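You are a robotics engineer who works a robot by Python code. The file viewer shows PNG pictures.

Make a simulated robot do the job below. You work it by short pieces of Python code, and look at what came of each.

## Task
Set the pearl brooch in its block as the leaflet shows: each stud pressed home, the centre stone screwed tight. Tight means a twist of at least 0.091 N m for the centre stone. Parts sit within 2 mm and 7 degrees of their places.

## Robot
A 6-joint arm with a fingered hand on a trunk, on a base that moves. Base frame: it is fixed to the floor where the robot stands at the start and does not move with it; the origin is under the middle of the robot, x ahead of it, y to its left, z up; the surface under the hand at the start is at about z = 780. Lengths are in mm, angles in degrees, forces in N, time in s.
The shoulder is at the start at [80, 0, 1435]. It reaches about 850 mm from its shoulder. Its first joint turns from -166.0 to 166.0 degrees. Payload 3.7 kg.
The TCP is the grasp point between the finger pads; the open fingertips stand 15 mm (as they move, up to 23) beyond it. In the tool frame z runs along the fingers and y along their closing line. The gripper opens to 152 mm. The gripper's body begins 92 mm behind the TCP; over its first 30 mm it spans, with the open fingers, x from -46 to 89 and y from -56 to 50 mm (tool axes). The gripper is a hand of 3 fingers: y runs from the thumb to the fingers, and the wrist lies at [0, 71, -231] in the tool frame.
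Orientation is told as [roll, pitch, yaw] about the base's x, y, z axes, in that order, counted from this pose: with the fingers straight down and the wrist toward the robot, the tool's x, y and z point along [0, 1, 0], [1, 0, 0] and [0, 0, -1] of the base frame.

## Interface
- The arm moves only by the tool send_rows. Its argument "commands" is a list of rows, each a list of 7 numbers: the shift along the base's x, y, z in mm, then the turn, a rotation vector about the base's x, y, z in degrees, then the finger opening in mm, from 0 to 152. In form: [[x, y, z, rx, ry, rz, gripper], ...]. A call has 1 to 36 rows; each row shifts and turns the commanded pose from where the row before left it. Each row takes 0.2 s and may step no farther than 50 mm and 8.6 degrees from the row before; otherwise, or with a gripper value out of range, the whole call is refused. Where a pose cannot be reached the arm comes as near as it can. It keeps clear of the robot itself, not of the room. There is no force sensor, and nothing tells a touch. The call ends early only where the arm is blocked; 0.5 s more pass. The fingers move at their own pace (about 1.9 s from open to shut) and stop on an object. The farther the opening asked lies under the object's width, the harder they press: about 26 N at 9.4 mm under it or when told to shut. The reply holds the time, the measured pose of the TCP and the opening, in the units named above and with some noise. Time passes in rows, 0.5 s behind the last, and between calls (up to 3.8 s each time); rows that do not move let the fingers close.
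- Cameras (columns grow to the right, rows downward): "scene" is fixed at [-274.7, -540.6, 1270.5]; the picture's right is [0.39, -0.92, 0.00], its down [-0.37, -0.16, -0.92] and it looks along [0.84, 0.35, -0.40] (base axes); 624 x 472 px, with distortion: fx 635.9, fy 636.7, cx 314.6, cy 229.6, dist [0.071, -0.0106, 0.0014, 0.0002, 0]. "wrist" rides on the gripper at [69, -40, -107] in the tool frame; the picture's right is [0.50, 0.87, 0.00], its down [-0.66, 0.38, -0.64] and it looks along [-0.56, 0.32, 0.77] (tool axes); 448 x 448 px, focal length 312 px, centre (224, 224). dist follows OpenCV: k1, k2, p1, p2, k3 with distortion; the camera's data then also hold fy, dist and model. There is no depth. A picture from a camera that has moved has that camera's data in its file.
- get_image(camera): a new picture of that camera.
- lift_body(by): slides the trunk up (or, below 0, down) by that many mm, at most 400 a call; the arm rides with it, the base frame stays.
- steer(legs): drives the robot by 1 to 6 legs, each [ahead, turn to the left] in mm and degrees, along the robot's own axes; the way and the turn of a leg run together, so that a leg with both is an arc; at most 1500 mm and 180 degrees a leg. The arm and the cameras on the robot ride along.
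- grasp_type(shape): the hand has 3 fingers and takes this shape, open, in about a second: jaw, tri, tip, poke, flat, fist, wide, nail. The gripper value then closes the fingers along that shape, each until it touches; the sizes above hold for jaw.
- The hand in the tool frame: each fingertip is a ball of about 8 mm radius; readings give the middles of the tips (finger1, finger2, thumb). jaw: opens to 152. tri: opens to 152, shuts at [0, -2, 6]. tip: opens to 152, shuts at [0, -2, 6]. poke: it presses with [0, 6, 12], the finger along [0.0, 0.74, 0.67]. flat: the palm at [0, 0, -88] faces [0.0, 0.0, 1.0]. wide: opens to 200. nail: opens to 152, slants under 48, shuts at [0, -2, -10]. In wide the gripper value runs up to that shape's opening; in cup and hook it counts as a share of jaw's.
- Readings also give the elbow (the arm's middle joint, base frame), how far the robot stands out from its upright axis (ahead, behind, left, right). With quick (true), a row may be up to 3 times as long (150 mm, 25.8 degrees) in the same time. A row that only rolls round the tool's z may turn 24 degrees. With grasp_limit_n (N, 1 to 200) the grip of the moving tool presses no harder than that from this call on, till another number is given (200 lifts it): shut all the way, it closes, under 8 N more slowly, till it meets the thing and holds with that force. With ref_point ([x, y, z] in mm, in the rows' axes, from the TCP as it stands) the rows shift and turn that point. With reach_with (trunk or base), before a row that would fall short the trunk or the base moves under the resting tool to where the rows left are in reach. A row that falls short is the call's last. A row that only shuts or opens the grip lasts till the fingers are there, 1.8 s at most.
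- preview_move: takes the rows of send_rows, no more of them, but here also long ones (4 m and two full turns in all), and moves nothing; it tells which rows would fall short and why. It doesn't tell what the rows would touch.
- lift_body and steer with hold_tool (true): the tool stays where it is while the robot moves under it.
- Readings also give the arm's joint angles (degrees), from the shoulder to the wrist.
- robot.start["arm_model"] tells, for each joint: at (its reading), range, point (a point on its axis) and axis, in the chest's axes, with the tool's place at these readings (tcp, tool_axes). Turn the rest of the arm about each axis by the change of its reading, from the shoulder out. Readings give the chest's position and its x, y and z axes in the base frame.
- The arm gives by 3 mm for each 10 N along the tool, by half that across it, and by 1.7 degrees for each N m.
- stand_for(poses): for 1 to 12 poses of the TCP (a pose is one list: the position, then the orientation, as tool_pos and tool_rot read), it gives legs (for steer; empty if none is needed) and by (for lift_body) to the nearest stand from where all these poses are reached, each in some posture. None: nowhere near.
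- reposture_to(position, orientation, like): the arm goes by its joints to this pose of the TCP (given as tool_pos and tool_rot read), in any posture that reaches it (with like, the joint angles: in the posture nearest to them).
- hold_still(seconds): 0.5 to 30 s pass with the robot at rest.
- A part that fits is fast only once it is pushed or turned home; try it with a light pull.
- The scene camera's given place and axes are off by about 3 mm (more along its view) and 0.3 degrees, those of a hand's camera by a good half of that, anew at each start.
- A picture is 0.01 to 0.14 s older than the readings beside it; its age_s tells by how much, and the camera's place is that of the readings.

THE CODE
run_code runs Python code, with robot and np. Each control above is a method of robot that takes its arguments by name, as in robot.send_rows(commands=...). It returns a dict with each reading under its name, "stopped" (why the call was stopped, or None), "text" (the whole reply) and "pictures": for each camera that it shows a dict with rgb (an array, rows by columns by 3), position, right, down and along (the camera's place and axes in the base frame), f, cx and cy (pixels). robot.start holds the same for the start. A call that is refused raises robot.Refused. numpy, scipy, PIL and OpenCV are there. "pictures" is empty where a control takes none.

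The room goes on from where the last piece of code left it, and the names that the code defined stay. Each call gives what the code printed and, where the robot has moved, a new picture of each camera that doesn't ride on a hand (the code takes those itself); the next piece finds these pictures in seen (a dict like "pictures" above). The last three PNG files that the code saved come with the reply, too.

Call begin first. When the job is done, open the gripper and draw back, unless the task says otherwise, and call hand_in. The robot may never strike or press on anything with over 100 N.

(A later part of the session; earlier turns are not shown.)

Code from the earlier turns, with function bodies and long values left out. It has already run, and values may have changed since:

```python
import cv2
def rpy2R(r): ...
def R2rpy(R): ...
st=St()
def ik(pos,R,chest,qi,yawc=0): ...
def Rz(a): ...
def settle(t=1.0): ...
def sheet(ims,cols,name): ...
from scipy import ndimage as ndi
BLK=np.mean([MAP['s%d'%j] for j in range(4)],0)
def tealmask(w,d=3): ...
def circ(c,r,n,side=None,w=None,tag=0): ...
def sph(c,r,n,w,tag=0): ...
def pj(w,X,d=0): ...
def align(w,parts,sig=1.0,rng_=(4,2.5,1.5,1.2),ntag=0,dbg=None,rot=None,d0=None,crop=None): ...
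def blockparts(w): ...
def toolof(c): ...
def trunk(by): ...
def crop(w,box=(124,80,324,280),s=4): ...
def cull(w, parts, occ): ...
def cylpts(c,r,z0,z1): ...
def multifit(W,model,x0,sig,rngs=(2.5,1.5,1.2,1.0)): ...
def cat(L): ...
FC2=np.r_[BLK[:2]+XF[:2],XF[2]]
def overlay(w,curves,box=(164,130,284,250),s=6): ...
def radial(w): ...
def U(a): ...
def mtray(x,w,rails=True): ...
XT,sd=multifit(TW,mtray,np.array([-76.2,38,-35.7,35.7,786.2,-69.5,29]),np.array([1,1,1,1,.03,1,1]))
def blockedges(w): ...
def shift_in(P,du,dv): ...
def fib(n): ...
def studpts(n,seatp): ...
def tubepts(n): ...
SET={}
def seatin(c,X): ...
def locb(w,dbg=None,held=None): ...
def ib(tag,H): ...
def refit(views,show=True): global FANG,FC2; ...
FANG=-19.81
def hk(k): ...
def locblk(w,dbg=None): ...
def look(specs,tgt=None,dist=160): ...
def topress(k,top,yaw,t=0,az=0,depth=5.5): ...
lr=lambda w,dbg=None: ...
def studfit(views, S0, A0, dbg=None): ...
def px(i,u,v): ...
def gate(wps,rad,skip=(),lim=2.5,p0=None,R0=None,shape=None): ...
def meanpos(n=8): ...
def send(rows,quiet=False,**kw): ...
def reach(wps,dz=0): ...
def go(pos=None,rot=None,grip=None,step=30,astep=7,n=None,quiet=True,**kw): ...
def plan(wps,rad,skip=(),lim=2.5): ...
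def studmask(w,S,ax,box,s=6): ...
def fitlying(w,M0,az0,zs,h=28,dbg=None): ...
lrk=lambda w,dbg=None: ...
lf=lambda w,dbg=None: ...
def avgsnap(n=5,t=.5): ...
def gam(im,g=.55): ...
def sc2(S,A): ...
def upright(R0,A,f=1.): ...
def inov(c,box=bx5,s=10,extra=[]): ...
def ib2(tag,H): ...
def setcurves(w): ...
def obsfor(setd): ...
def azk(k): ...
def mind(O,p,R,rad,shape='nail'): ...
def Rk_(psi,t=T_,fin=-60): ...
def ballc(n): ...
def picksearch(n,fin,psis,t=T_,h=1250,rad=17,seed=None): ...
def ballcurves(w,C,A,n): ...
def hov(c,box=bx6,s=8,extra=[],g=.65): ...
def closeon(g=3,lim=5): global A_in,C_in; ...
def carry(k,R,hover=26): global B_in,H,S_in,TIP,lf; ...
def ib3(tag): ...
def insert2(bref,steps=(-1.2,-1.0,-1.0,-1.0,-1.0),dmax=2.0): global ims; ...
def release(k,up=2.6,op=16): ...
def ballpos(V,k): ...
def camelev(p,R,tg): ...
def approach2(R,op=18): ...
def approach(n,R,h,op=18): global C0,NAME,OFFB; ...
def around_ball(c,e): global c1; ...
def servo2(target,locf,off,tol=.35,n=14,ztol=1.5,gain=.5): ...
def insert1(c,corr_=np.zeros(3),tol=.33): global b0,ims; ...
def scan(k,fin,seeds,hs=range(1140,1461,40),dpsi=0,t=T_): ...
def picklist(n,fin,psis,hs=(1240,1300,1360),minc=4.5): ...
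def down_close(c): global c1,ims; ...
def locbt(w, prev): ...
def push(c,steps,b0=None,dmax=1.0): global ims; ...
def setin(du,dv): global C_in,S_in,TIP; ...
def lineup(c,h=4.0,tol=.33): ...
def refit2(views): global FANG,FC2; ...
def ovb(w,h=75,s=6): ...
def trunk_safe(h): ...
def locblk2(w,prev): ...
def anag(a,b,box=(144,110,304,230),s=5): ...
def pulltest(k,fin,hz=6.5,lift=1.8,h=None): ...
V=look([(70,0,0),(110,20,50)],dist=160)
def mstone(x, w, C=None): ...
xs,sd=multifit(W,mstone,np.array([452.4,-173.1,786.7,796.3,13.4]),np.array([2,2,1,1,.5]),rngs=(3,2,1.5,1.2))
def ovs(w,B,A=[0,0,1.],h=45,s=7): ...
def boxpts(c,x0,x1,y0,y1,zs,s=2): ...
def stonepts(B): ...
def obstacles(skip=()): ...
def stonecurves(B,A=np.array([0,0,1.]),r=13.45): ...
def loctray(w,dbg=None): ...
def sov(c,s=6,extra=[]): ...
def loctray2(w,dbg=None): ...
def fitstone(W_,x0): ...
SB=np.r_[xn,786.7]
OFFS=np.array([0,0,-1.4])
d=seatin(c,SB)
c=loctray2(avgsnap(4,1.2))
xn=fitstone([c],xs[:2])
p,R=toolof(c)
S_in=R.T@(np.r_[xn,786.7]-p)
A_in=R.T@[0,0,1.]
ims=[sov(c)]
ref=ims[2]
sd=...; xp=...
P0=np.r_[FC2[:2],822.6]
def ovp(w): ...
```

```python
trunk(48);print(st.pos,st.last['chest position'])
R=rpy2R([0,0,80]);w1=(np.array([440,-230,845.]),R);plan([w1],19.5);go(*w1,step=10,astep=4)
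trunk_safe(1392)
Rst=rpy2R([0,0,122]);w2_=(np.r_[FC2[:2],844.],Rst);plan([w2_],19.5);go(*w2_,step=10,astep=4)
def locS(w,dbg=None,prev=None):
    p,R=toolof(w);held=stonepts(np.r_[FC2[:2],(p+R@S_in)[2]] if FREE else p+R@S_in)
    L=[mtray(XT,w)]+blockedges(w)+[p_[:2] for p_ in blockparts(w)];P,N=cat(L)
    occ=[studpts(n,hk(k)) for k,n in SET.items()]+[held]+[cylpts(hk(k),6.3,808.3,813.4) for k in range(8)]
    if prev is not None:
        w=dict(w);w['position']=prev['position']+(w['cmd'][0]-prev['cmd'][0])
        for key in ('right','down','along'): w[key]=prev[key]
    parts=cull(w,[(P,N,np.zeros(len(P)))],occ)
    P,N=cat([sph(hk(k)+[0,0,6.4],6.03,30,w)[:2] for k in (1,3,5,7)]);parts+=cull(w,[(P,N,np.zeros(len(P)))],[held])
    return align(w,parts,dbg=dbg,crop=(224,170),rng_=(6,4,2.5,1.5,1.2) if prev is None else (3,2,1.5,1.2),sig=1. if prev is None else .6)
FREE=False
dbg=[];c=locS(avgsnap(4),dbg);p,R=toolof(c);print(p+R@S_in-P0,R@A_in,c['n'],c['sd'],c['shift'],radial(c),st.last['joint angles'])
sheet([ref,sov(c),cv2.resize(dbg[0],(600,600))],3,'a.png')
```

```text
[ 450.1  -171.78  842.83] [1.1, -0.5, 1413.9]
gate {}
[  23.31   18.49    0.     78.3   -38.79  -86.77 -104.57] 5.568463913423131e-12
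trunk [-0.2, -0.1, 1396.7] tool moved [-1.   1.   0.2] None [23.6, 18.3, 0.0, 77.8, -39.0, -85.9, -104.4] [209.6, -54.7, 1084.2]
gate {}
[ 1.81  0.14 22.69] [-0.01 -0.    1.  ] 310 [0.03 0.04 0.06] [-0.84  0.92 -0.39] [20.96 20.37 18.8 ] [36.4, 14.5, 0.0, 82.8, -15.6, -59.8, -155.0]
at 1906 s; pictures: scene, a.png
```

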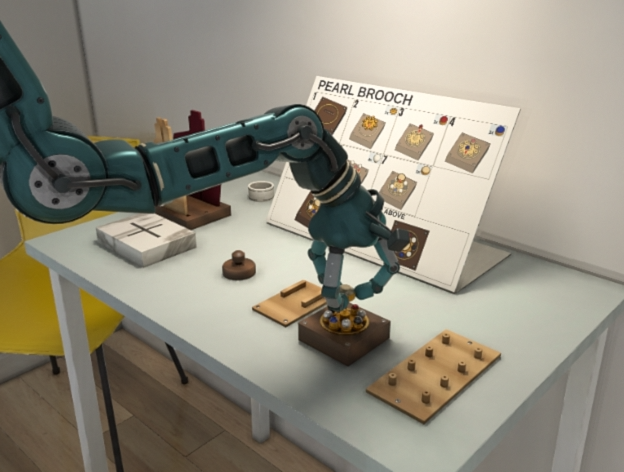

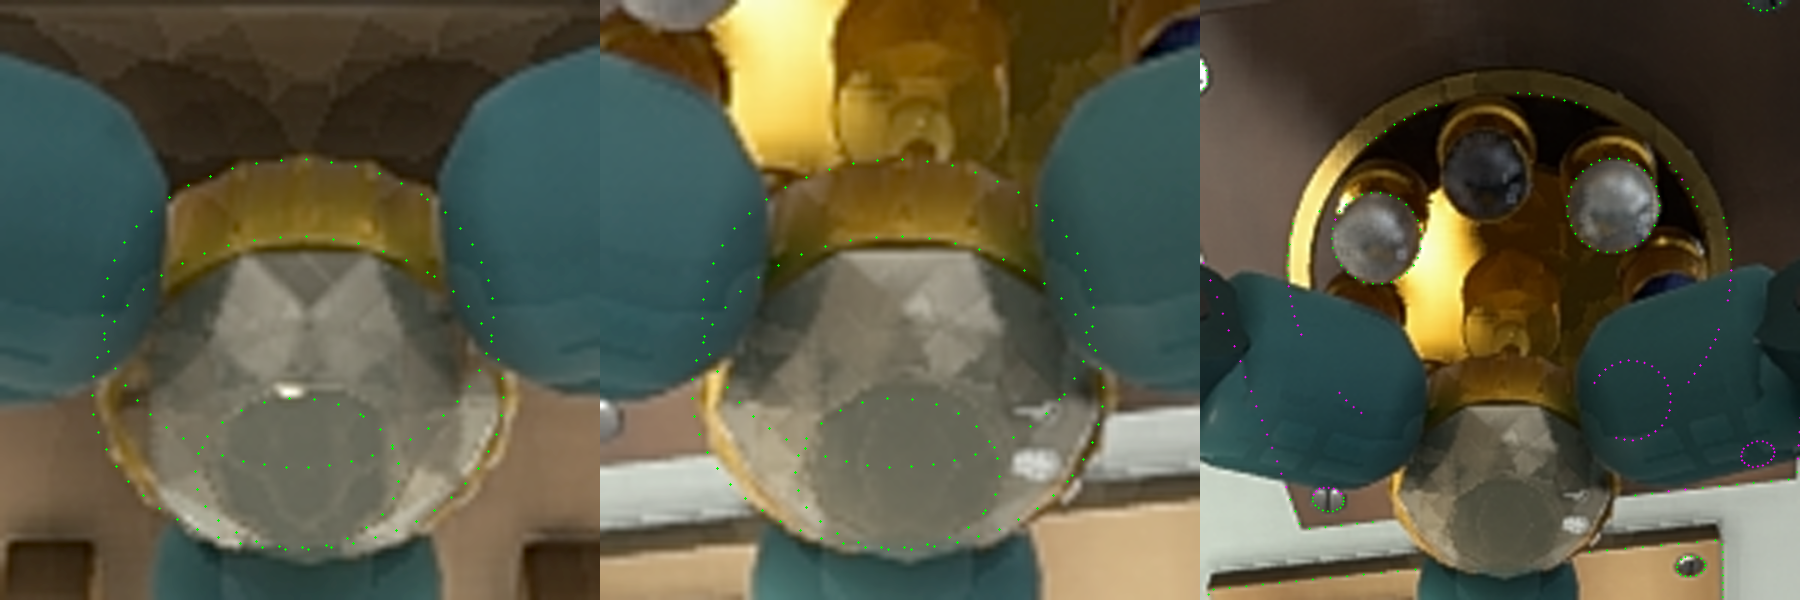

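```python
S_in=shift_in(S_in,0,-.3)
p,R=toolof(c);d=p+R@S_in-P0;go(st.pos-d*[1,1,0]);trunk(-(d[2]-9))
c,e=servo2(P0+[0,0,8.3],locS,S_in,tol=.33,n=20)
def down(c,steps,b0=None,dmax=1.0):
    global ims
    ims=[];p,R=toolof(c);b0=(p-st.pos)[2] if b0 is None else b0
    for by in steps:
        trunk(by);c=locS(avgsnap(3),prev=c);p,R=toolof(c);b=(p-st.pos)[2]-b0
        print(by,'seat-post',p+R@S_in-P0,'defl',round(b,2),radial(c),c['tips'][:,2],c['n']);ims.append(sov(c,4))
        if b>dmax: break
    return c,b0
c=locS(avgsnap(4));p,R=toolof(c);d=p+R@S_in-P0;print(d);ims=[sov(c,4)]
if np.hypot(*d[:2])<.5:
    c,b0=down(c,[-(d[2]-5.3),-1,-.8,-.8])
sheet(ims,4,'a.png')
```

```text
servo2 [[0.0, -1.6, -1.0], [0.4, -0.1, -0.6], [0.4, -0.1, -0.5], [0.4, -0.1, -0.5], [0.0, 1.0, -0.5], [0.4, 0.1, -0.3], [0.4, 0.1, -0.3], [-0.2, -0.9, -0.1], [0.7, -0.5, 0.2], [-0.6, 0.1, 0.2], [-0.6, 0.2, -0.5], [-0.6, 0.2, -0.6], [-0.6, 0.2, -0.5], [-0.6, 0.2, -0.5], [0.3, 0.5, -0.2], [0.6, -0.2, -0.2], [0.6, -0.2, -0.2], [-0.7, 0.3, 0.0], [0.6, -0.2, -0.7], [-0.4, -0.4, 0.1]]
[0.34 0.39 8.14]
at 1938 s; pictures: scene, a.png
```

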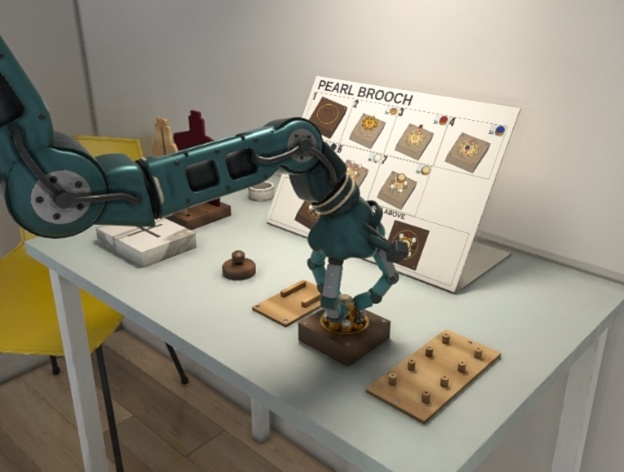

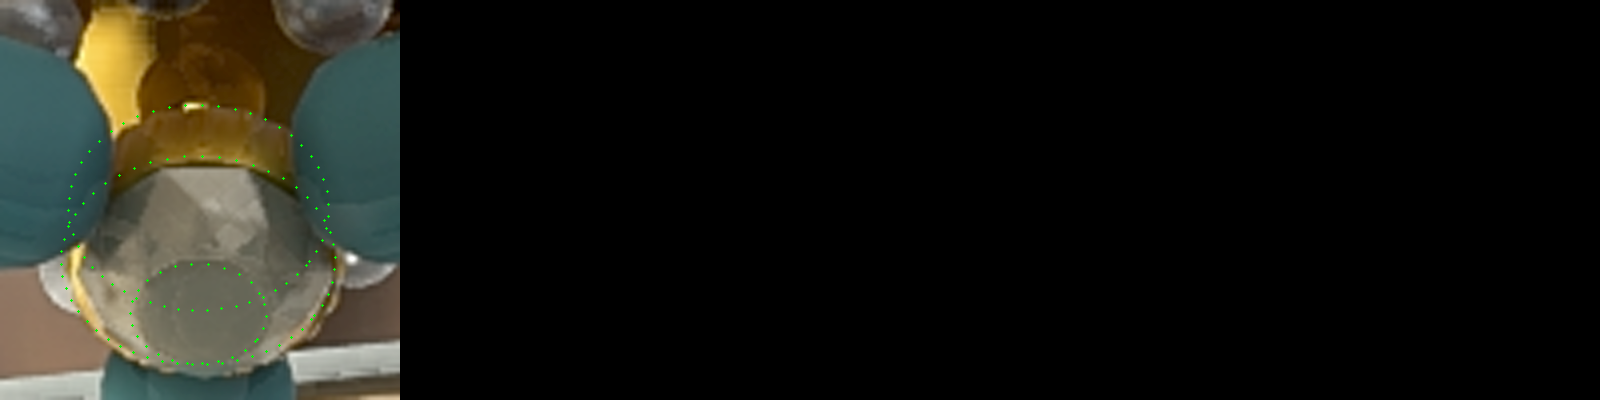

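```python
def inhandfit(c):
    p,R=toolof(c);B=p+R@S_in
    x,sd=multifit([c],lambda x,w:mstone(np.r_[x,B[2]+1.5,B[2]+10,13.55],w,B),B[:2].copy(),np.array([2,2.]),rngs=(3,2,1.5,1.2))
    return R.T@(np.r_[x,B[2]]-p)
print(S_in,inhandfit(c),inhandfit(c0_:=locS(avgsnap(6))));S_in=inhandfit(c0_)
c,e=servo2(P0+[0,0,8.1],locS,S_in,tol=.42,n=14)
c=locS(avgsnap(6));S_in=inhandfit(c);p,R=toolof(c);d=p+R@S_in-P0;print(d,S_in);ims=[sov(c,4)]
if np.hypot(*d[:2])<.62:
    c,b0=down(c,[-(d[2]-5.3),-1,-.8,-.8])
sheet(ims,4,'a.png')
```

```text
[ 0.01  0.05 -1.79] [ 0.14  1.11 -1.79] [ 0.02  0.45 -1.79]
servo2 [[-0.2, -0.7, -0.1], [-0.2, -0.6, -0.8], [-0.2, -0.7, -0.8], [0.7, -0.3, -0.7], [0.3, 0.7, -0.5], [-0.2, -0.5, -0.2], [-0.2, -0.5, -0.2], [0.7, -0.0, -0.3], [0.7, 0.0, -0.3], [0.7, 0.0, -0.3], [-0.2, -0.4, -0.1]]
[-0.35  0.71  8.16] [ 0.29  1.01 -1.79]
at 1954 s; pictures: scene, a.png
```

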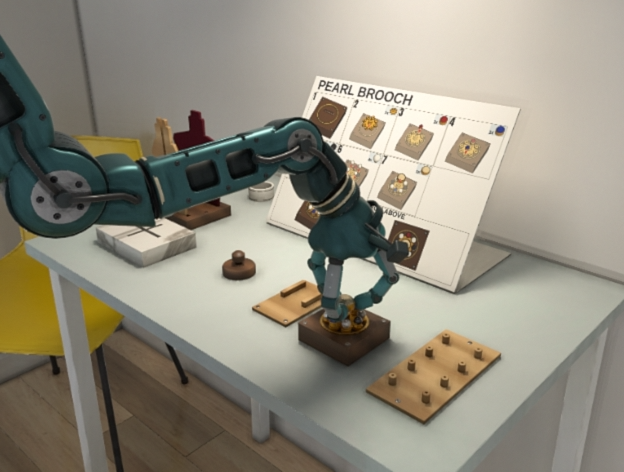

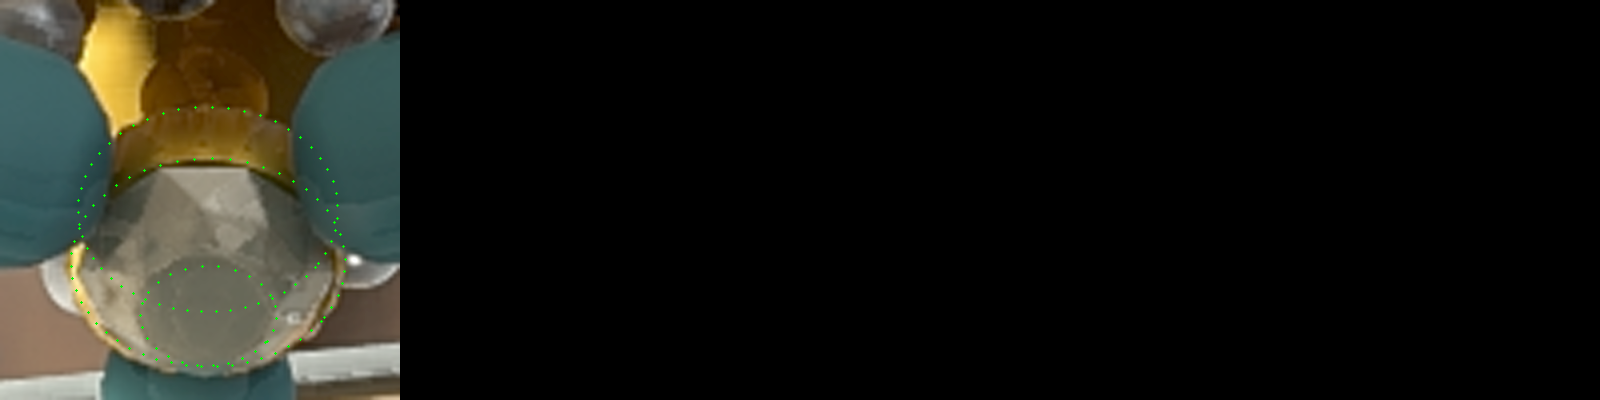

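```python
S_in=np.array([.17,.6,-1.79]);p,R=toolof(c);d=p+R@S_in-P0;print(d)
c,b0=down(c,[-(d[2]-5.3),-1,-.8,-.8])
sheet(ims,4,'a.png')
```

```text
[-0.03  0.42  8.15]
-2.8545363297918813 seat-post [ 0.26 -0.05  5.86] defl 0.56 [20.1  19.58 19.7 ] [-10.1  -9.9 -10.1] 313
-1 seat-post [ 0.28 -0.03  4.67] defl 0.37 [20.1  19.58 19.7 ] [-10.1  -9.9 -10.1] 314
-0.8 seat-post [ 0.3  -0.12  3.56] defl 0.06 [20.1  19.58 19.7 ] [-10.1  -9.9 -10.1] 318
-0.8 seat-post [ 0.16 -0.16  3.1 ] defl 0.4 [20.1  19.58 19.7 ] [-10.1  -9.9 -10.1] 319
at 1960 s; pictures: scene, a.png
```

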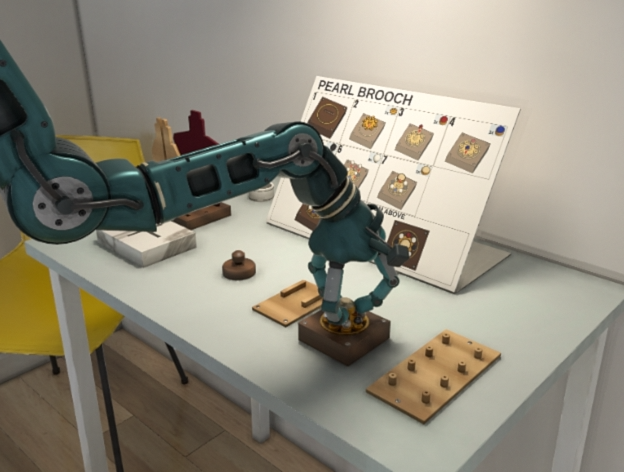

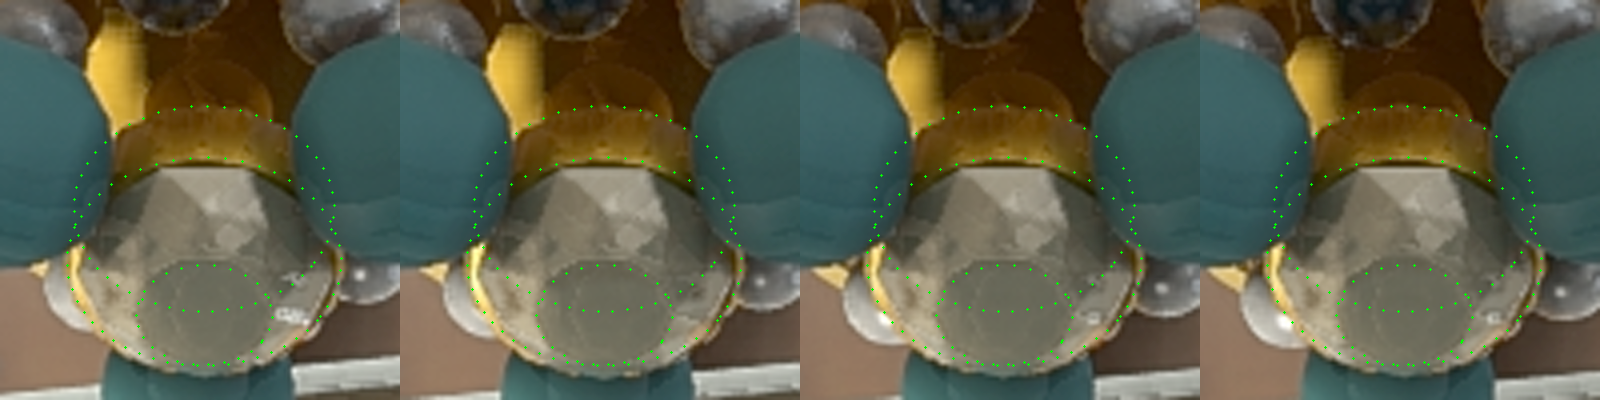

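```python
c,_=down(c,[-.7,-.7,-.7,-.7],b0=b0+.3,dmax=.7)
sheet(ims,4,'a.png')
```

```text
-0.7 seat-post [ 0.13 -0.08  2.18] defl -0.12 [20.1  19.58 19.7 ] [-10.1  -9.9 -10.1] 326
-0.7 seat-post [ 0.13 -0.07  2.16] defl 0.56 [20.1  19.58 19.7 ] [-10.1  -9.9 -10.1] 323
-0.7 seat-post [0.13 0.01 1.92] defl 1.02 [20.28 19.58 19.7 ] [-11.6  -9.9 -10.1] 323
at 1964 s; pictures: scene, a.png
```

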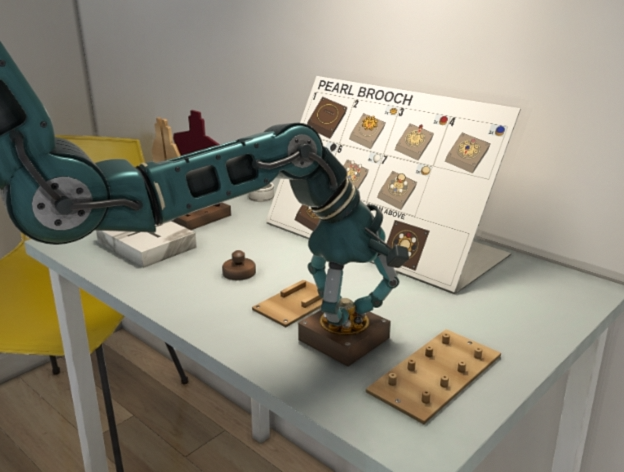

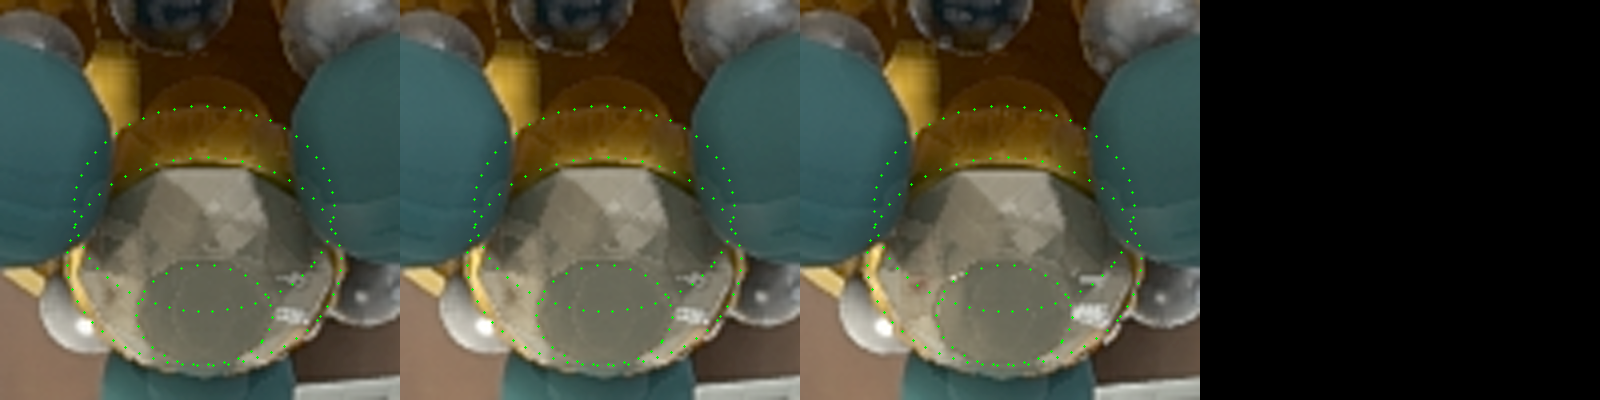

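```python
trunk(.9);go(grip=33,n=8);FREE=True
ca=locS(avgsnap(4),prev=c)
def stonez(w,z0=824.5):
    # height of the stone's seat, with the stone on the screw's axis
    B=np.r_[FC2[:2],z0]
    x,sd=multifit([w],lambda x,w:mstone(np.r_[FC2[:2],x[0]+1.5,x[0]+10,13.5],w,B),np.array([z0]),np.array([2.]),rngs=(4,3,2,1.5,1.2));return x[0]-822.6
trunk(14);cb=locS(avgsnap(4))
print(stonez(ca),stonez(cb))
sheet([ovs(w,np.r_[FC2[:2],822.6+stonez(w)],h=55,s=7) for w in (ca,cb)],2,'a.png')
```

```text
1.5028665804289858 1.4831725491103498
at 1969 s; pictures: scene, a.png
```

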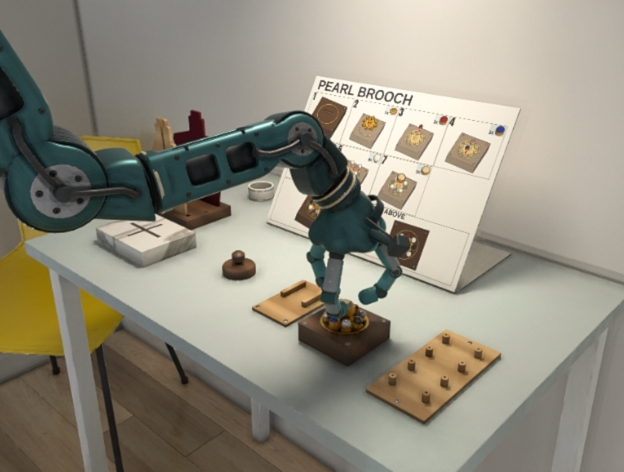

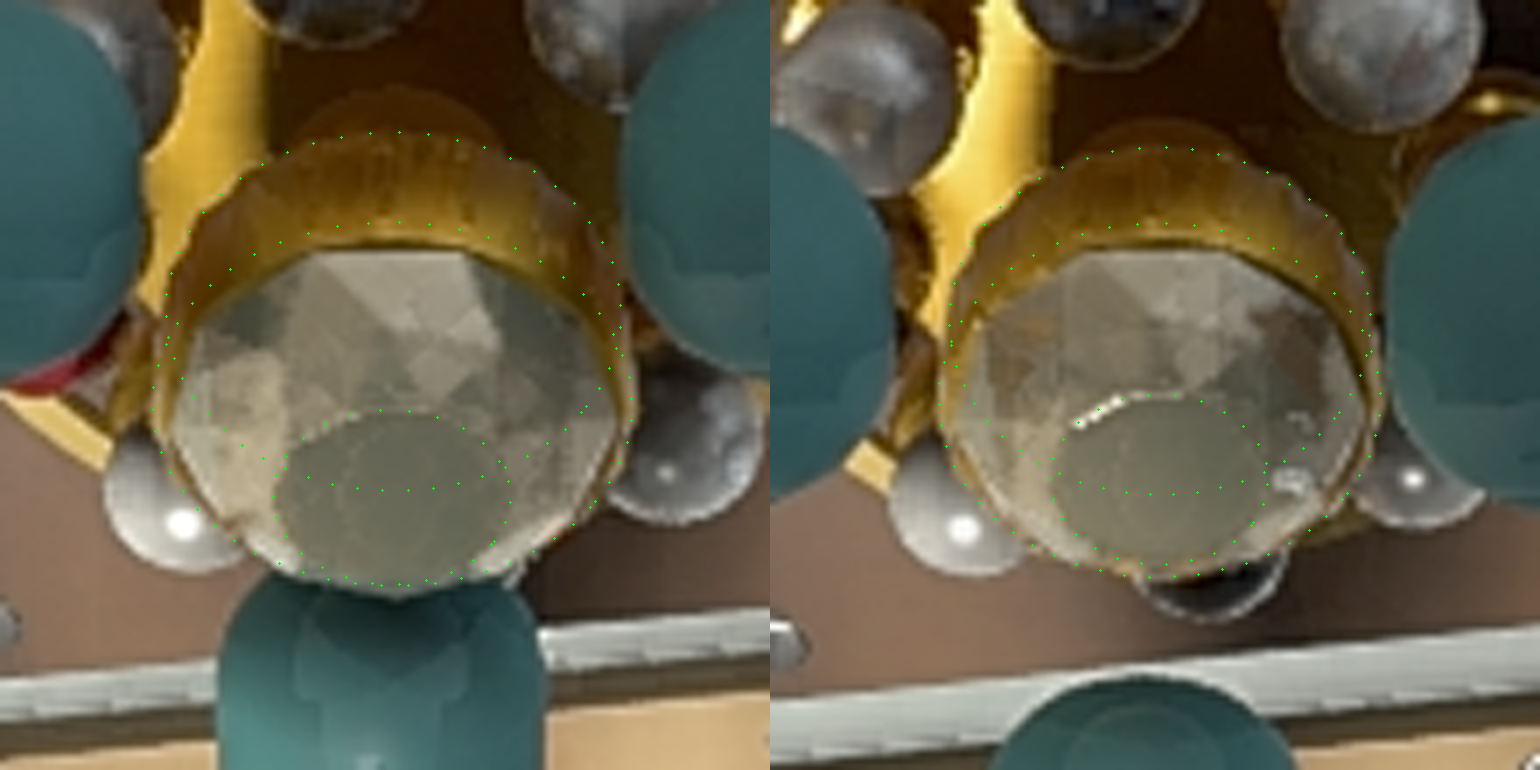

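```python
def stoneang(w,zs,dbg=None,span=42):
    im=np.asarray(w.get('f32',w['rgb'])).astype(float);g=(im[...,0]-im[...,2])/(im.sum(2)+25);M=tealmask(w,2)
    d=w['position'][:2]-FC2[:2];a0=np.degrees(np.arctan2(d[1],d[0]));th=a0+np.arange(-span,span+.1,1.);rr=np.arange(9.5,14.,.05)
    P=np.stack([FC2[0]+rr[None]*np.cos(np.radians(th))[:,None],FC2[1]+rr[None]*np.sin(np.radians(th))[:,None],np.full((len(th),len(rr)),822.6+zs+10.3)],-1)
    uv=pj(w,P.reshape(-1,3));G=ndi.map_coordinates(g,[uv[:,1],uv[:,0]],order=1).reshape(len(th),-1)
    ok=~(ndi.map_coordinates(M.astype(float),[uv[:,1],uv[:,0]],order=0).reshape(len(th),-1)[:,25:70].any(1))
    D=ndi.gaussian_filter1d(G,4,axis=1,order=1);k=D[:,12:-12].argmax(1)+12;r=rr[k][ok];t=th[ok];best=None
    for ph in np.arange(0,36,.25):
        sh=1/np.cos(np.radians((t-ph)%36-18));A=np.c_[np.ones(len(t)),np.cos(np.radians(t-a0)),np.sin(np.radians(t-a0))];y=r-11.7*sh;wt=np.ones(len(t))
        for it in range(3):
            co=np.linalg.lstsq(np.r_[A*wt[:,None],[[0,.3,0]]],np.r_[y*wt,0],rcond=None)[0];e=y-A@co;wt=1/np.sqrt(1+(e/.12)**2)
        s=np.log1p((e/.12)**2).mean()
        if best is None or s<best[0]: best=(s,ph,co)
    if dbg is not None:
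        V_=np.array([np.r_[FC2[:2],822.6+zs+10.3]+U(best[1]+36*i)*12.3 for i in range(10)]);u,v=pj(w,np.r_[FC2[:2],830][None])[0].astype(int)
        o=gam(crop(w,(u-45,v-42,u+45,v+28),5),.7).copy()
        for q in (pj(w,V_)-[u-45,v-42]+.5)*5-.5: cv2.circle(o,(int(round(q[0])),int(round(q[1]))),3,(255,0,0),1)
        dbg.append(o)
    return best[1],round(best[0],2),int(ok.sum())
dbg=[];print(stoneang(ca,1.5,dbg),stoneang(cb,1.5,dbg))
PH=np.r_[FC2[:2],839.5];DR=[]
print(st.last['chest position'],st.pos)
go(PH,[0,0,127])
for y in (125,103,81,59,37,15):
    go(PH,[0,0,y],astep=5.5);c=locS(avgsnap(3));p,R=toolof(c);DR.append(np.r_[y,p-PH]);print(y,p-PH,np.round(R2rpy(R),1),c['n'],stoneang(c,1.5,dbg),round(stonez(c),2),st.last['joint angles'])
sheet(dbg,4,'a.png')
```

```text
(np.float64(9.25), np.float64(0.32), 85) (np.float64(11.5), np.float64(0.53), 85)
[0.1, -0.1, 1388.5] [ 425.88 -289.31  837.73]
125 [ 0.12  2.18 -1.22] [ -0.2   0.1 125.3] 331 (np.float64(8.75), np.float64(0.63), 85) 1.74 [36.8, 13.9, 0.0, 84.5, -13.1, -60.2, -159.4]
103 [ 0.41  2.1  -1.09] [  0.1   0.3 103.1] 281 (np.float64(8.25), np.float64(1.15), 85) 1.78 [33.1, 16.5, 0.0, 80.7, -28.9, -68.4, -132.4]
81 [ 0.76  1.38 -0.64] [-0.3  0.2 81.2] 155 (np.float64(10.5), np.float64(0.8), 85) 1.67 [31.1, 20.5, 0.0, 74.5, -37.3, -79.6, -110.5]
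59 [0.76 0.67 0.14] [-0.2  0.2 59.1] 268 (np.float64(10.5), np.float64(0.72), 85) 1.68 [30.5, 26.0, 0.0, 65.9, -40.2, -91.5, -90.7]
37 [ 1.16  0.98 -0.92] [-0.1 -0.  37.3] 269 (np.float64(9.5), np.float64(0.39), 85) 1.61 [31.1, 32.1, 0.0, 55.0, -37.7, -101.4, -71.2]
15 [ 1.54  0.25 -1.58] [-0.4 -0.  15.3] 194 (np.float64(9.25), np.float64(0.31), 85) 1.37 [32.7, 38.7, 0.0, 42.6, -30.3, -107.9, -50.3]
at 1980 s; pictures: scene, a.png
```

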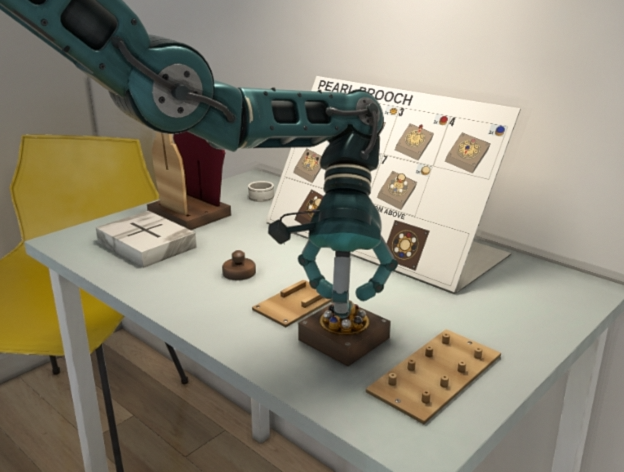

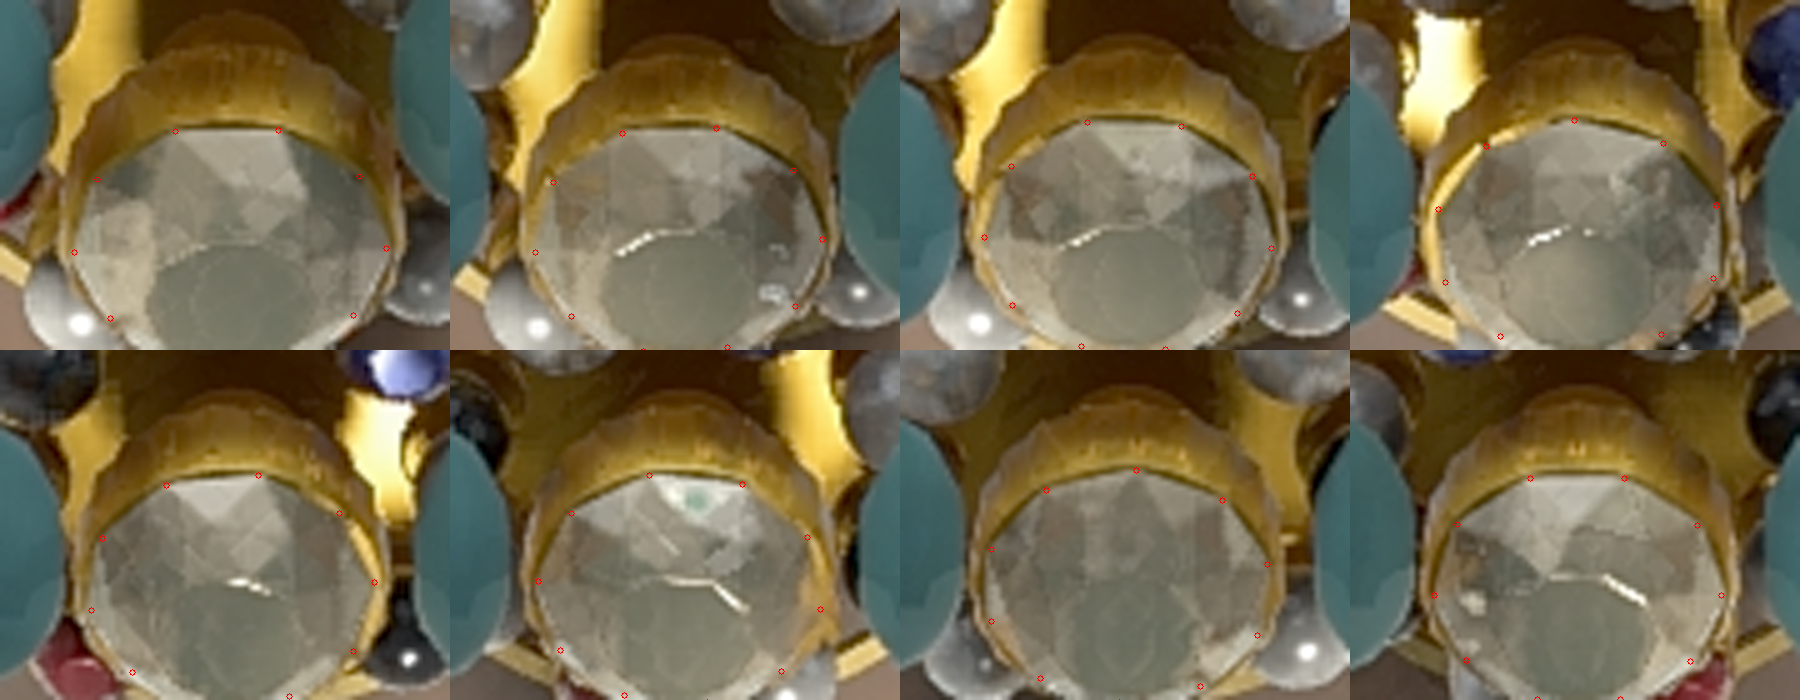

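```python
ZG=825.8
def cmdpos(y,z=ZG): return np.r_[FC2[:2],z]-np.array([1.45-.0124*(y-15),.25+.0185*(y-15),-.9])
def obs_(tag,dbg=None):
    c=locS(avgsnap(3));p,R=toolof(c);zs=stonez(c,822.6+ZS[0]);ph=stoneang(c,zs,dbg,span=42 if c['op']>29 else 30);y=R2rpy(R)[2]
    print(tag,'yaw %.1f'%y,'hand',np.round(p-np.r_[FC2[:2],ZG],1),'stone z %.2f'%zs,'phase',ph[0],ph[1],'rel %.1f'%((ph[0]-y)%36),'op',c['op'],c['tips'][:,2],c['n'])
    return c,zs,ph[0],y
ZS=[1.6]
go(cmdpos(126,839),[0,0,127],astep=7);go(cmdpos(125,839),[0,0,125])
plan([(cmdpos(125),st.R)],24.5,lim=1.5);trunk(-(839-ZG))
dbg=[];c,*_=obs_('open',dbg);print(st.last['chest position'])
go(grip=14,n=6,grasp_limit_n=5);settle(.6);c,*_=obs_('shut',dbg)
for y in (103,81,59,37,15):
    go(cmdpos(y),[0,0,y],astep=4.4);c,zs,ph,_=obs_('turn',dbg)
    p,R=toolof(c)
    if p[2]<824.3 or np.hypot(*(p-FC2)[:2])>2.5: print('halt');break
sheet(dbg,4,'a.png')
```

```text
gate {'set2': 3.2, 'set5': 3.2, 'set7': 3.2, 'set4': 3.9, 'set1': 5.4, 'set0': 6.9, 'set3': 9.6, 'set6': 9.9}
open yaw 125.3 hand [0.9 0.8 0.1] stone z 1.61 phase 10.75 0.24 rel 29.5 op 31.9 [-9.4 -9.3 -9.8] 328
[0.8, -0.3, 1377.0]
shut yaw 125.2 hand [0.6 1.  0.6] stone z 1.39 phase 14.5 0.29 rel 33.3 op 24.0 [ -9.5 -10.4 -10.3] 306
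turn yaw 103.4 hand [0.8 1.2 1.6] stone z 2.18 phase 31.0 0.48 rel 35.6 op 23.3 [-11.1 -10.  -10.3] 237
turn yaw 81.3 hand [0.4 1.2 1.5] stone z 1.90 phase 4.0 0.22 rel 30.7 op 23.8 [-11.1 -11.4 -10.3] 130
turn yaw 59.4 hand [0.6 1.2 2. ] stone z 1.61 phase 20.0 0.42 rel 32.6 op 23.8 [-11.1 -10.9 -10.3] 234
turn yaw 37.0 hand [0.7 0.7 1.8] stone z 1.07 phase 35.0 0.29 rel 34.0 op 23.7 [-11.1 -10.9 -10.3] 225
turn yaw 15.0 hand [0.5 1.3 1.4] stone z -0.13 phase 7.75 0.71 rel 28.7 op 24.2 [-11.1 -10.9 -10.8] 169
at 1999 s; pictures: scene, a.png
```

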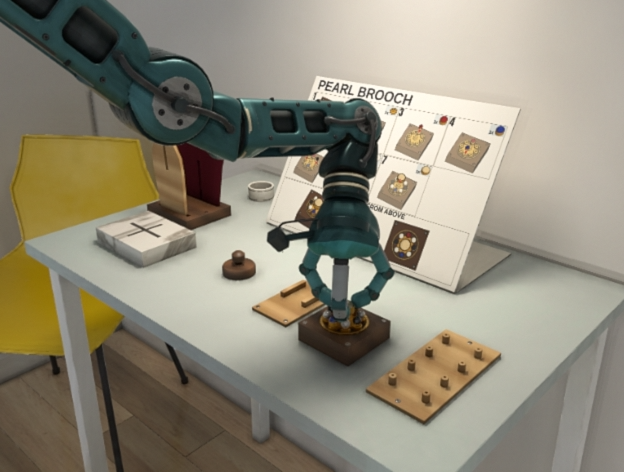

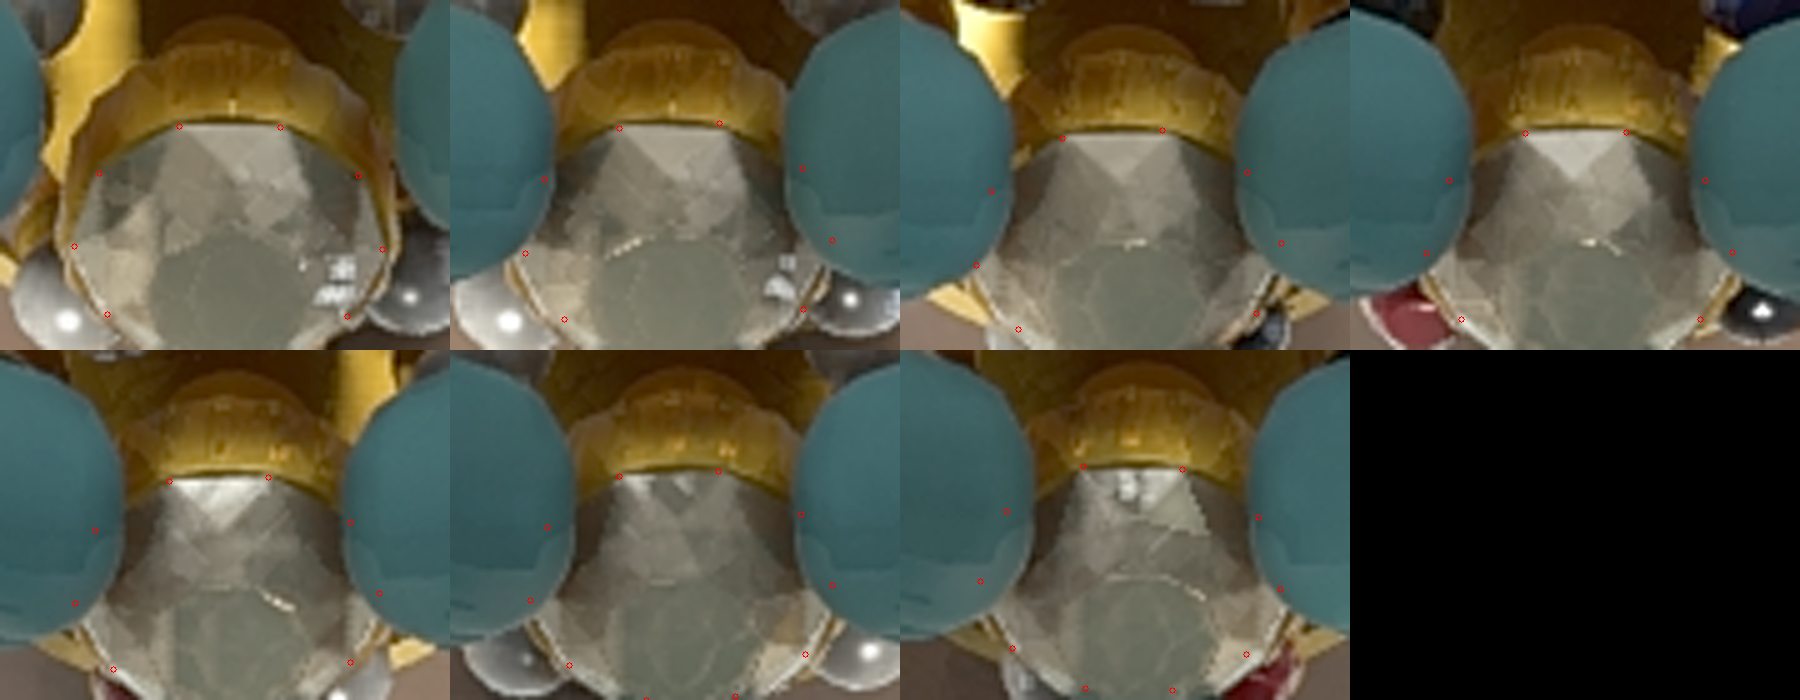

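```python
def survey_(views):
    global FC2,FANG
    # frame offset, turn and stone height together
    def m(x,w):
        L=[sph(np.r_[BLK[:2]+x[:2],813.4]+22.59*Rz(x[2]+45*k)[:,0]+[0,0,6.35+x[4]],6.03,24,w)[:2] for k in (1,3,5,7)]
        L.append(mstone(np.r_[BLK[:2]+x[:2],822.6+x[3]+1.5+x[4],822.6+x[3]+10+x[4],13.5],w,np.r_[FC2[:2],824]))
        return cat(L)
    x,sd=multifit(views,m,np.r_[FC2[:2]-BLK[:2],FANG,ZS[0],0],np.array([1,1,2,1.5,.3]),rngs=(3,2,1.5,1.2))
    print('frame xy',x[:2],'ang %.2f'%x[2],'stone z %.2f'%x[3],'frame z %.2f'%x[4],sd);FC2=np.r_[BLK[:2]+x[:2],813.4];FANG=x[2];ZS[0]=x[3];return x
def back(show=False):
    global VB
    go(grip=34,n=6);trunk(12);VB=[]
    for y in (15,70,125):
        if y!=15: go(cmdpos(y,ZG+12),[0,0,y+(2 if y==125 else 0)],astep=8)
        VB.append(locblkS(avgsnap(3)))
    x=survey_(VB);print([stoneang(w,ZS[0])[0] for w in VB])
    return x
def locblkS(w,dbg=None):
    L=[mtray(XT,w)]+blockedges(w)+[p_[:2] for p_ in blockparts(w)];P,N=cat(L)
    occ=[studpts(n,hk(k)) for k,n in SET.items()]+[stonepts(np.r_[FC2[:2],823.5])]+[cylpts(hk(k),6.3,808.3,813.4) for k in range(8)]
    return align(w,cull(w,[(P,N,np.zeros(len(P)))],occ),dbg=dbg,crop=(224,190),rng_=(6,4,2.5,1.5,1.2))
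back()
def ovall(w,h=70,s=4):
    u,v=np.clip(pj(w,np.r_[FC2[:2],824][None])[0].astype(int),h,448-h);return gam(overlay(w,[sph(hk(k)+[0,0,6.35],6.03,24,w)[0] for k in (1,3,5,7)]+stonecurves(np.r_[FC2[:2],822.6+ZS[0]]),(u-h,v-h,u+h,v+h),s),.75)
sheet([ovall(w) for w in VB],3,'a.png')
```

```text
frame xy [-0.69  0.43] ang -19.87 stone z 1.37 frame z 0.19 [0.03 0.02 0.06 0.06 0.05]
[np.float64(12.5), np.float64(9.0), np.float64(11.25)]
at 2007 s; pictures: scene, a.png
```

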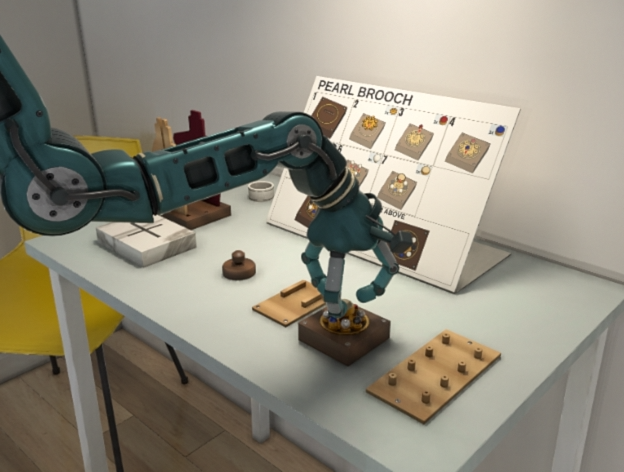

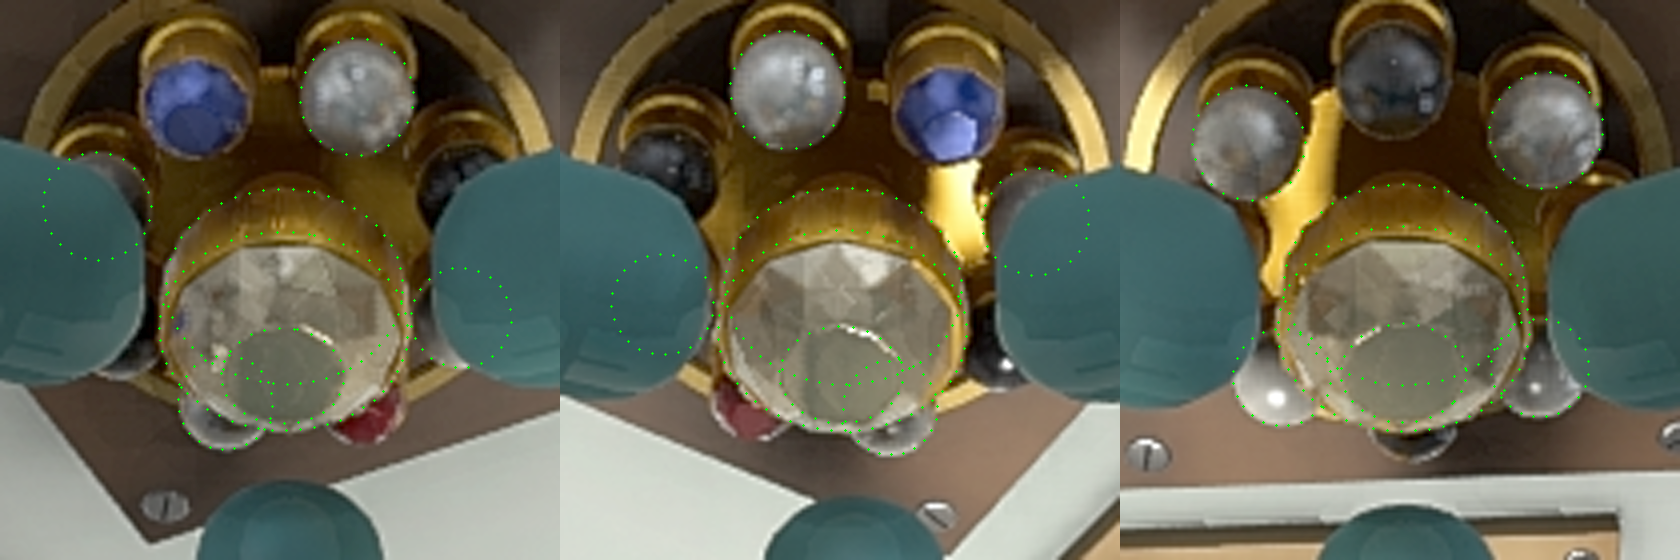

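```python
def stroke(F=5,ys=(103,81,59,37,15)):
    global dbg
    dbg=[]
    go(cmdpos(125,ZG+12),[0,0,125]); trunk(-12)
    go(grip=14,n=6,grasp_limit_n=F); settle(.6); obs_('shut',dbg)
    for y in ys:
        go(cmdpos(y),[0,0,y],astep=4.4); obs_('turn',dbg)
    return back()
x=stroke()
```

```text
shut yaw 125.4 hand [ 0.   2.1 -0.4] stone z 1.52 phase 12.75 0.15 rel 31.3 op 23.7 [ -9.7 -10.9 -10.6] 334
turn yaw 103.3 hand [0.4 2.3 0.1] stone z 1.89 phase 26.5 0.15 rel 31.2 op 23.9 [-10.3 -11.  -10.6] 257
turn yaw 81.4 hand [0.2 2.2 1.3] stone z 1.96 phase 3.75 0.33 rel 30.4 op 23.9 [-10.3 -10.9 -10.6] 140
turn yaw 59.6 hand [0.6 2.5 1.2] stone z 1.51 phase 18.25 0.37 rel 30.7 op 23.5 [-11.2 -10.9 -10. ] 246
turn yaw 37.3 hand [0.5 1.9 1.3] stone z 1.23 phase 30.25 0.33 rel 28.9 op 23.4 [-10.9 -10.9 -10.7] 226
turn yaw 15.2 hand [0.2 2.  1.3] stone z 0.97 phase 8.75 0.72 rel 29.6 op 23.4 [-11.   -9.9 -11. ] 182
frame xy [-0.41  0.71] ang -20.33 stone z 1.07 frame z 0.16 [0.03 0.02 0.06 0.06 0.05]
[np.float64(13.5), np.float64(11.5), np.float64(10.75)]
at 2030 s; pictures: scene
```

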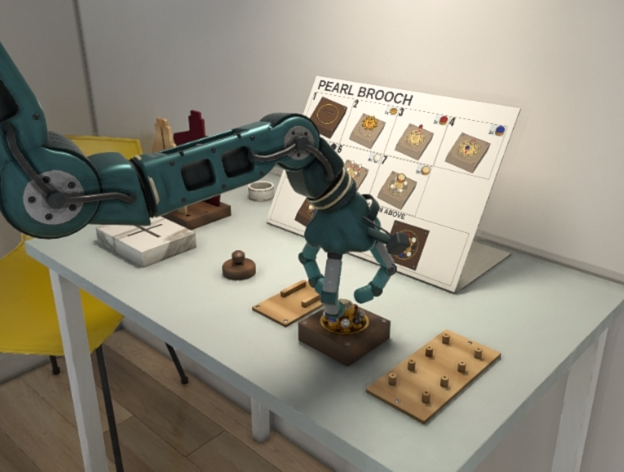

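```python
x=stroke()
sheet([ovall(w) for w in VB],3,'a.png')
```

```text
shut yaw 125.4 hand [-1.2  3.6 -0.5] stone z 1.02 phase 9.5 0.36 rel 28.1 op 23.2 [ -9.9 -10.2 -10. ] 335
turn yaw 103.3 hand [-1.1  3.1 -0.5] stone z -0.25 phase 26.75 0.35 rel 31.4 op 23.1 [ -9.9 -10.2 -10. ] 254
turn yaw 81.3 hand [-1.4  2.8  0.6] stone z 1.86 phase 22.5 2.97 rel 13.2 op 23.2 [ -9.9 -10.2 -10. ] 133
turn yaw 59.2 hand [-0.1  3.4  0.1] stone z -0.10 phase 14.5 0.32 rel 27.3 op 23.3 [ -9.9 -10.2  -9.7] 255
turn yaw 37.6 hand [-0.4  3.1  0.6] stone z 2.01 phase 0.0 3.56 rel 34.4 op 23.9 [-10.3 -10.6  -9.7] 225
turn yaw 15.3 hand [-0.5  2.5  1. ] stone z 1.15 phase 8.0 1.32 rel 28.7 op 23.1 [-10.4 -10.1  -9.6] 177
frame xy [-1.65  0.01] ang -18.66 stone z 3.03 frame z 0.22 [0.04 0.03 0.13 0.09 0.09]
[np.float64(14.5), np.float64(12.5), np.float64(10.0)]
at 2053 s; pictures: scene, a.png
```

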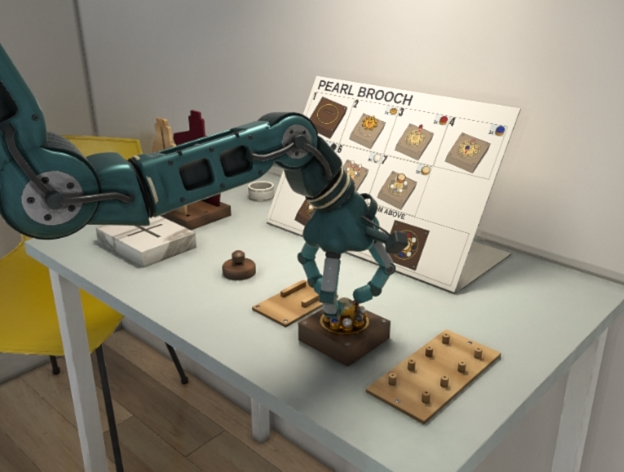

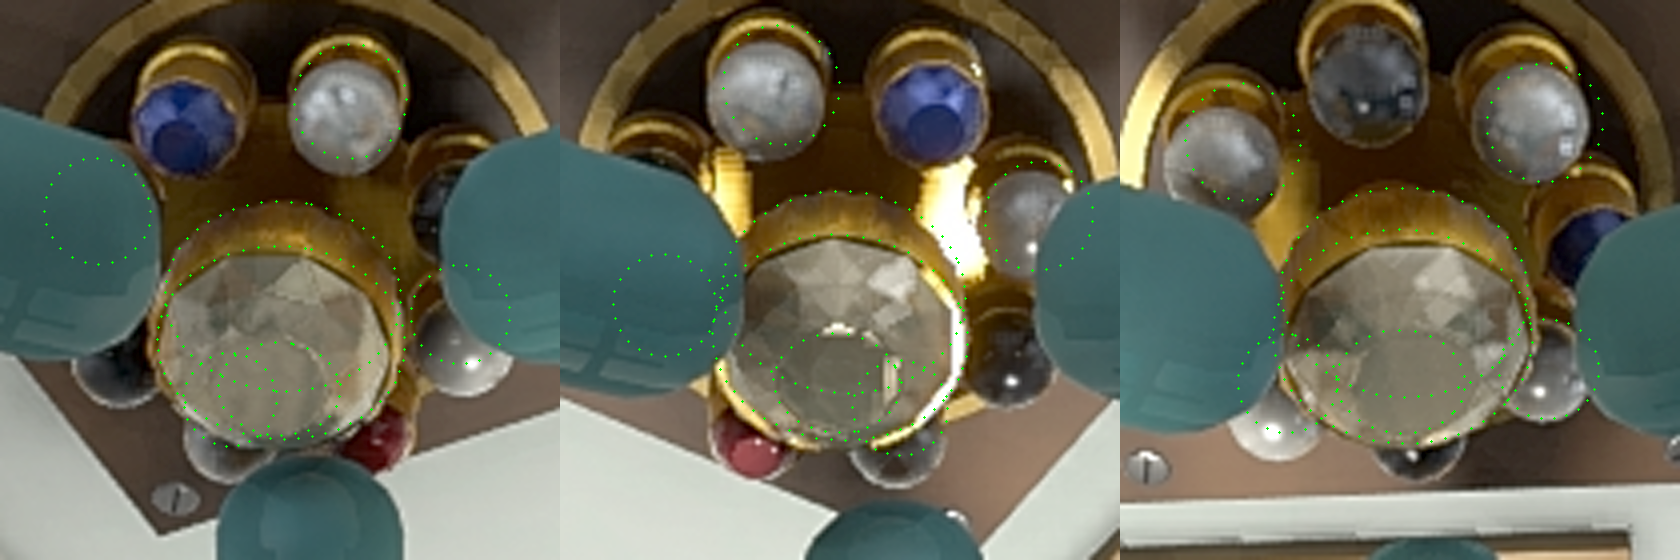

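```python
for xy in ([0,0],[-.5,.6],[-.5,-.6],[.5,.6],[-1,1.2]):
    FC2=np.r_[BLK[:2]+xy,813.4];FANG=-20;ZS[0]=.8
    survey_(VB)
print([(w.get('n'),w.get('rms')) for w in VB]); print(VB[0].keys())
```

```text
frame xy [-1.24 -0.35] ang -18.11 stone z 1.60 frame z 1.11 [0.04 0.03 0.12 0.11 0.1 ]
frame xy [-1.67  0.02] ang -18.53 stone z 3.05 frame z 0.21 [0.03 0.03 0.13 0.1  0.09]
frame xy [-1.39 -0.92] ang -18.46 stone z 1.39 frame z 1.92 [0.03 0.03 0.1  0.1  0.08]
frame xy [-1.03  0.14] ang -16.57 stone z 2.77 frame z -0.04 [0.04 0.03 0.15 0.1  0.09]
frame xy [-1.67  0.01] ang -18.63 stone z 3.06 frame z 0.18 [0.03 0.03 0.13 0.1  0.09]
[(155, None), (161, None), (296, None)]
dict_keys(['position', 'right', 'down', 'along', 'f', 'cx', 'cy', 'age_s', 'rgb', 'tp', 'tr', 'tips', 'op', 'raw', 'cmd', 'f32', 'shift', 'x', 'n', 'med', 'sd', '_g', '_M'])
at 2053 s; pictures: none, as the robot has not moved
```

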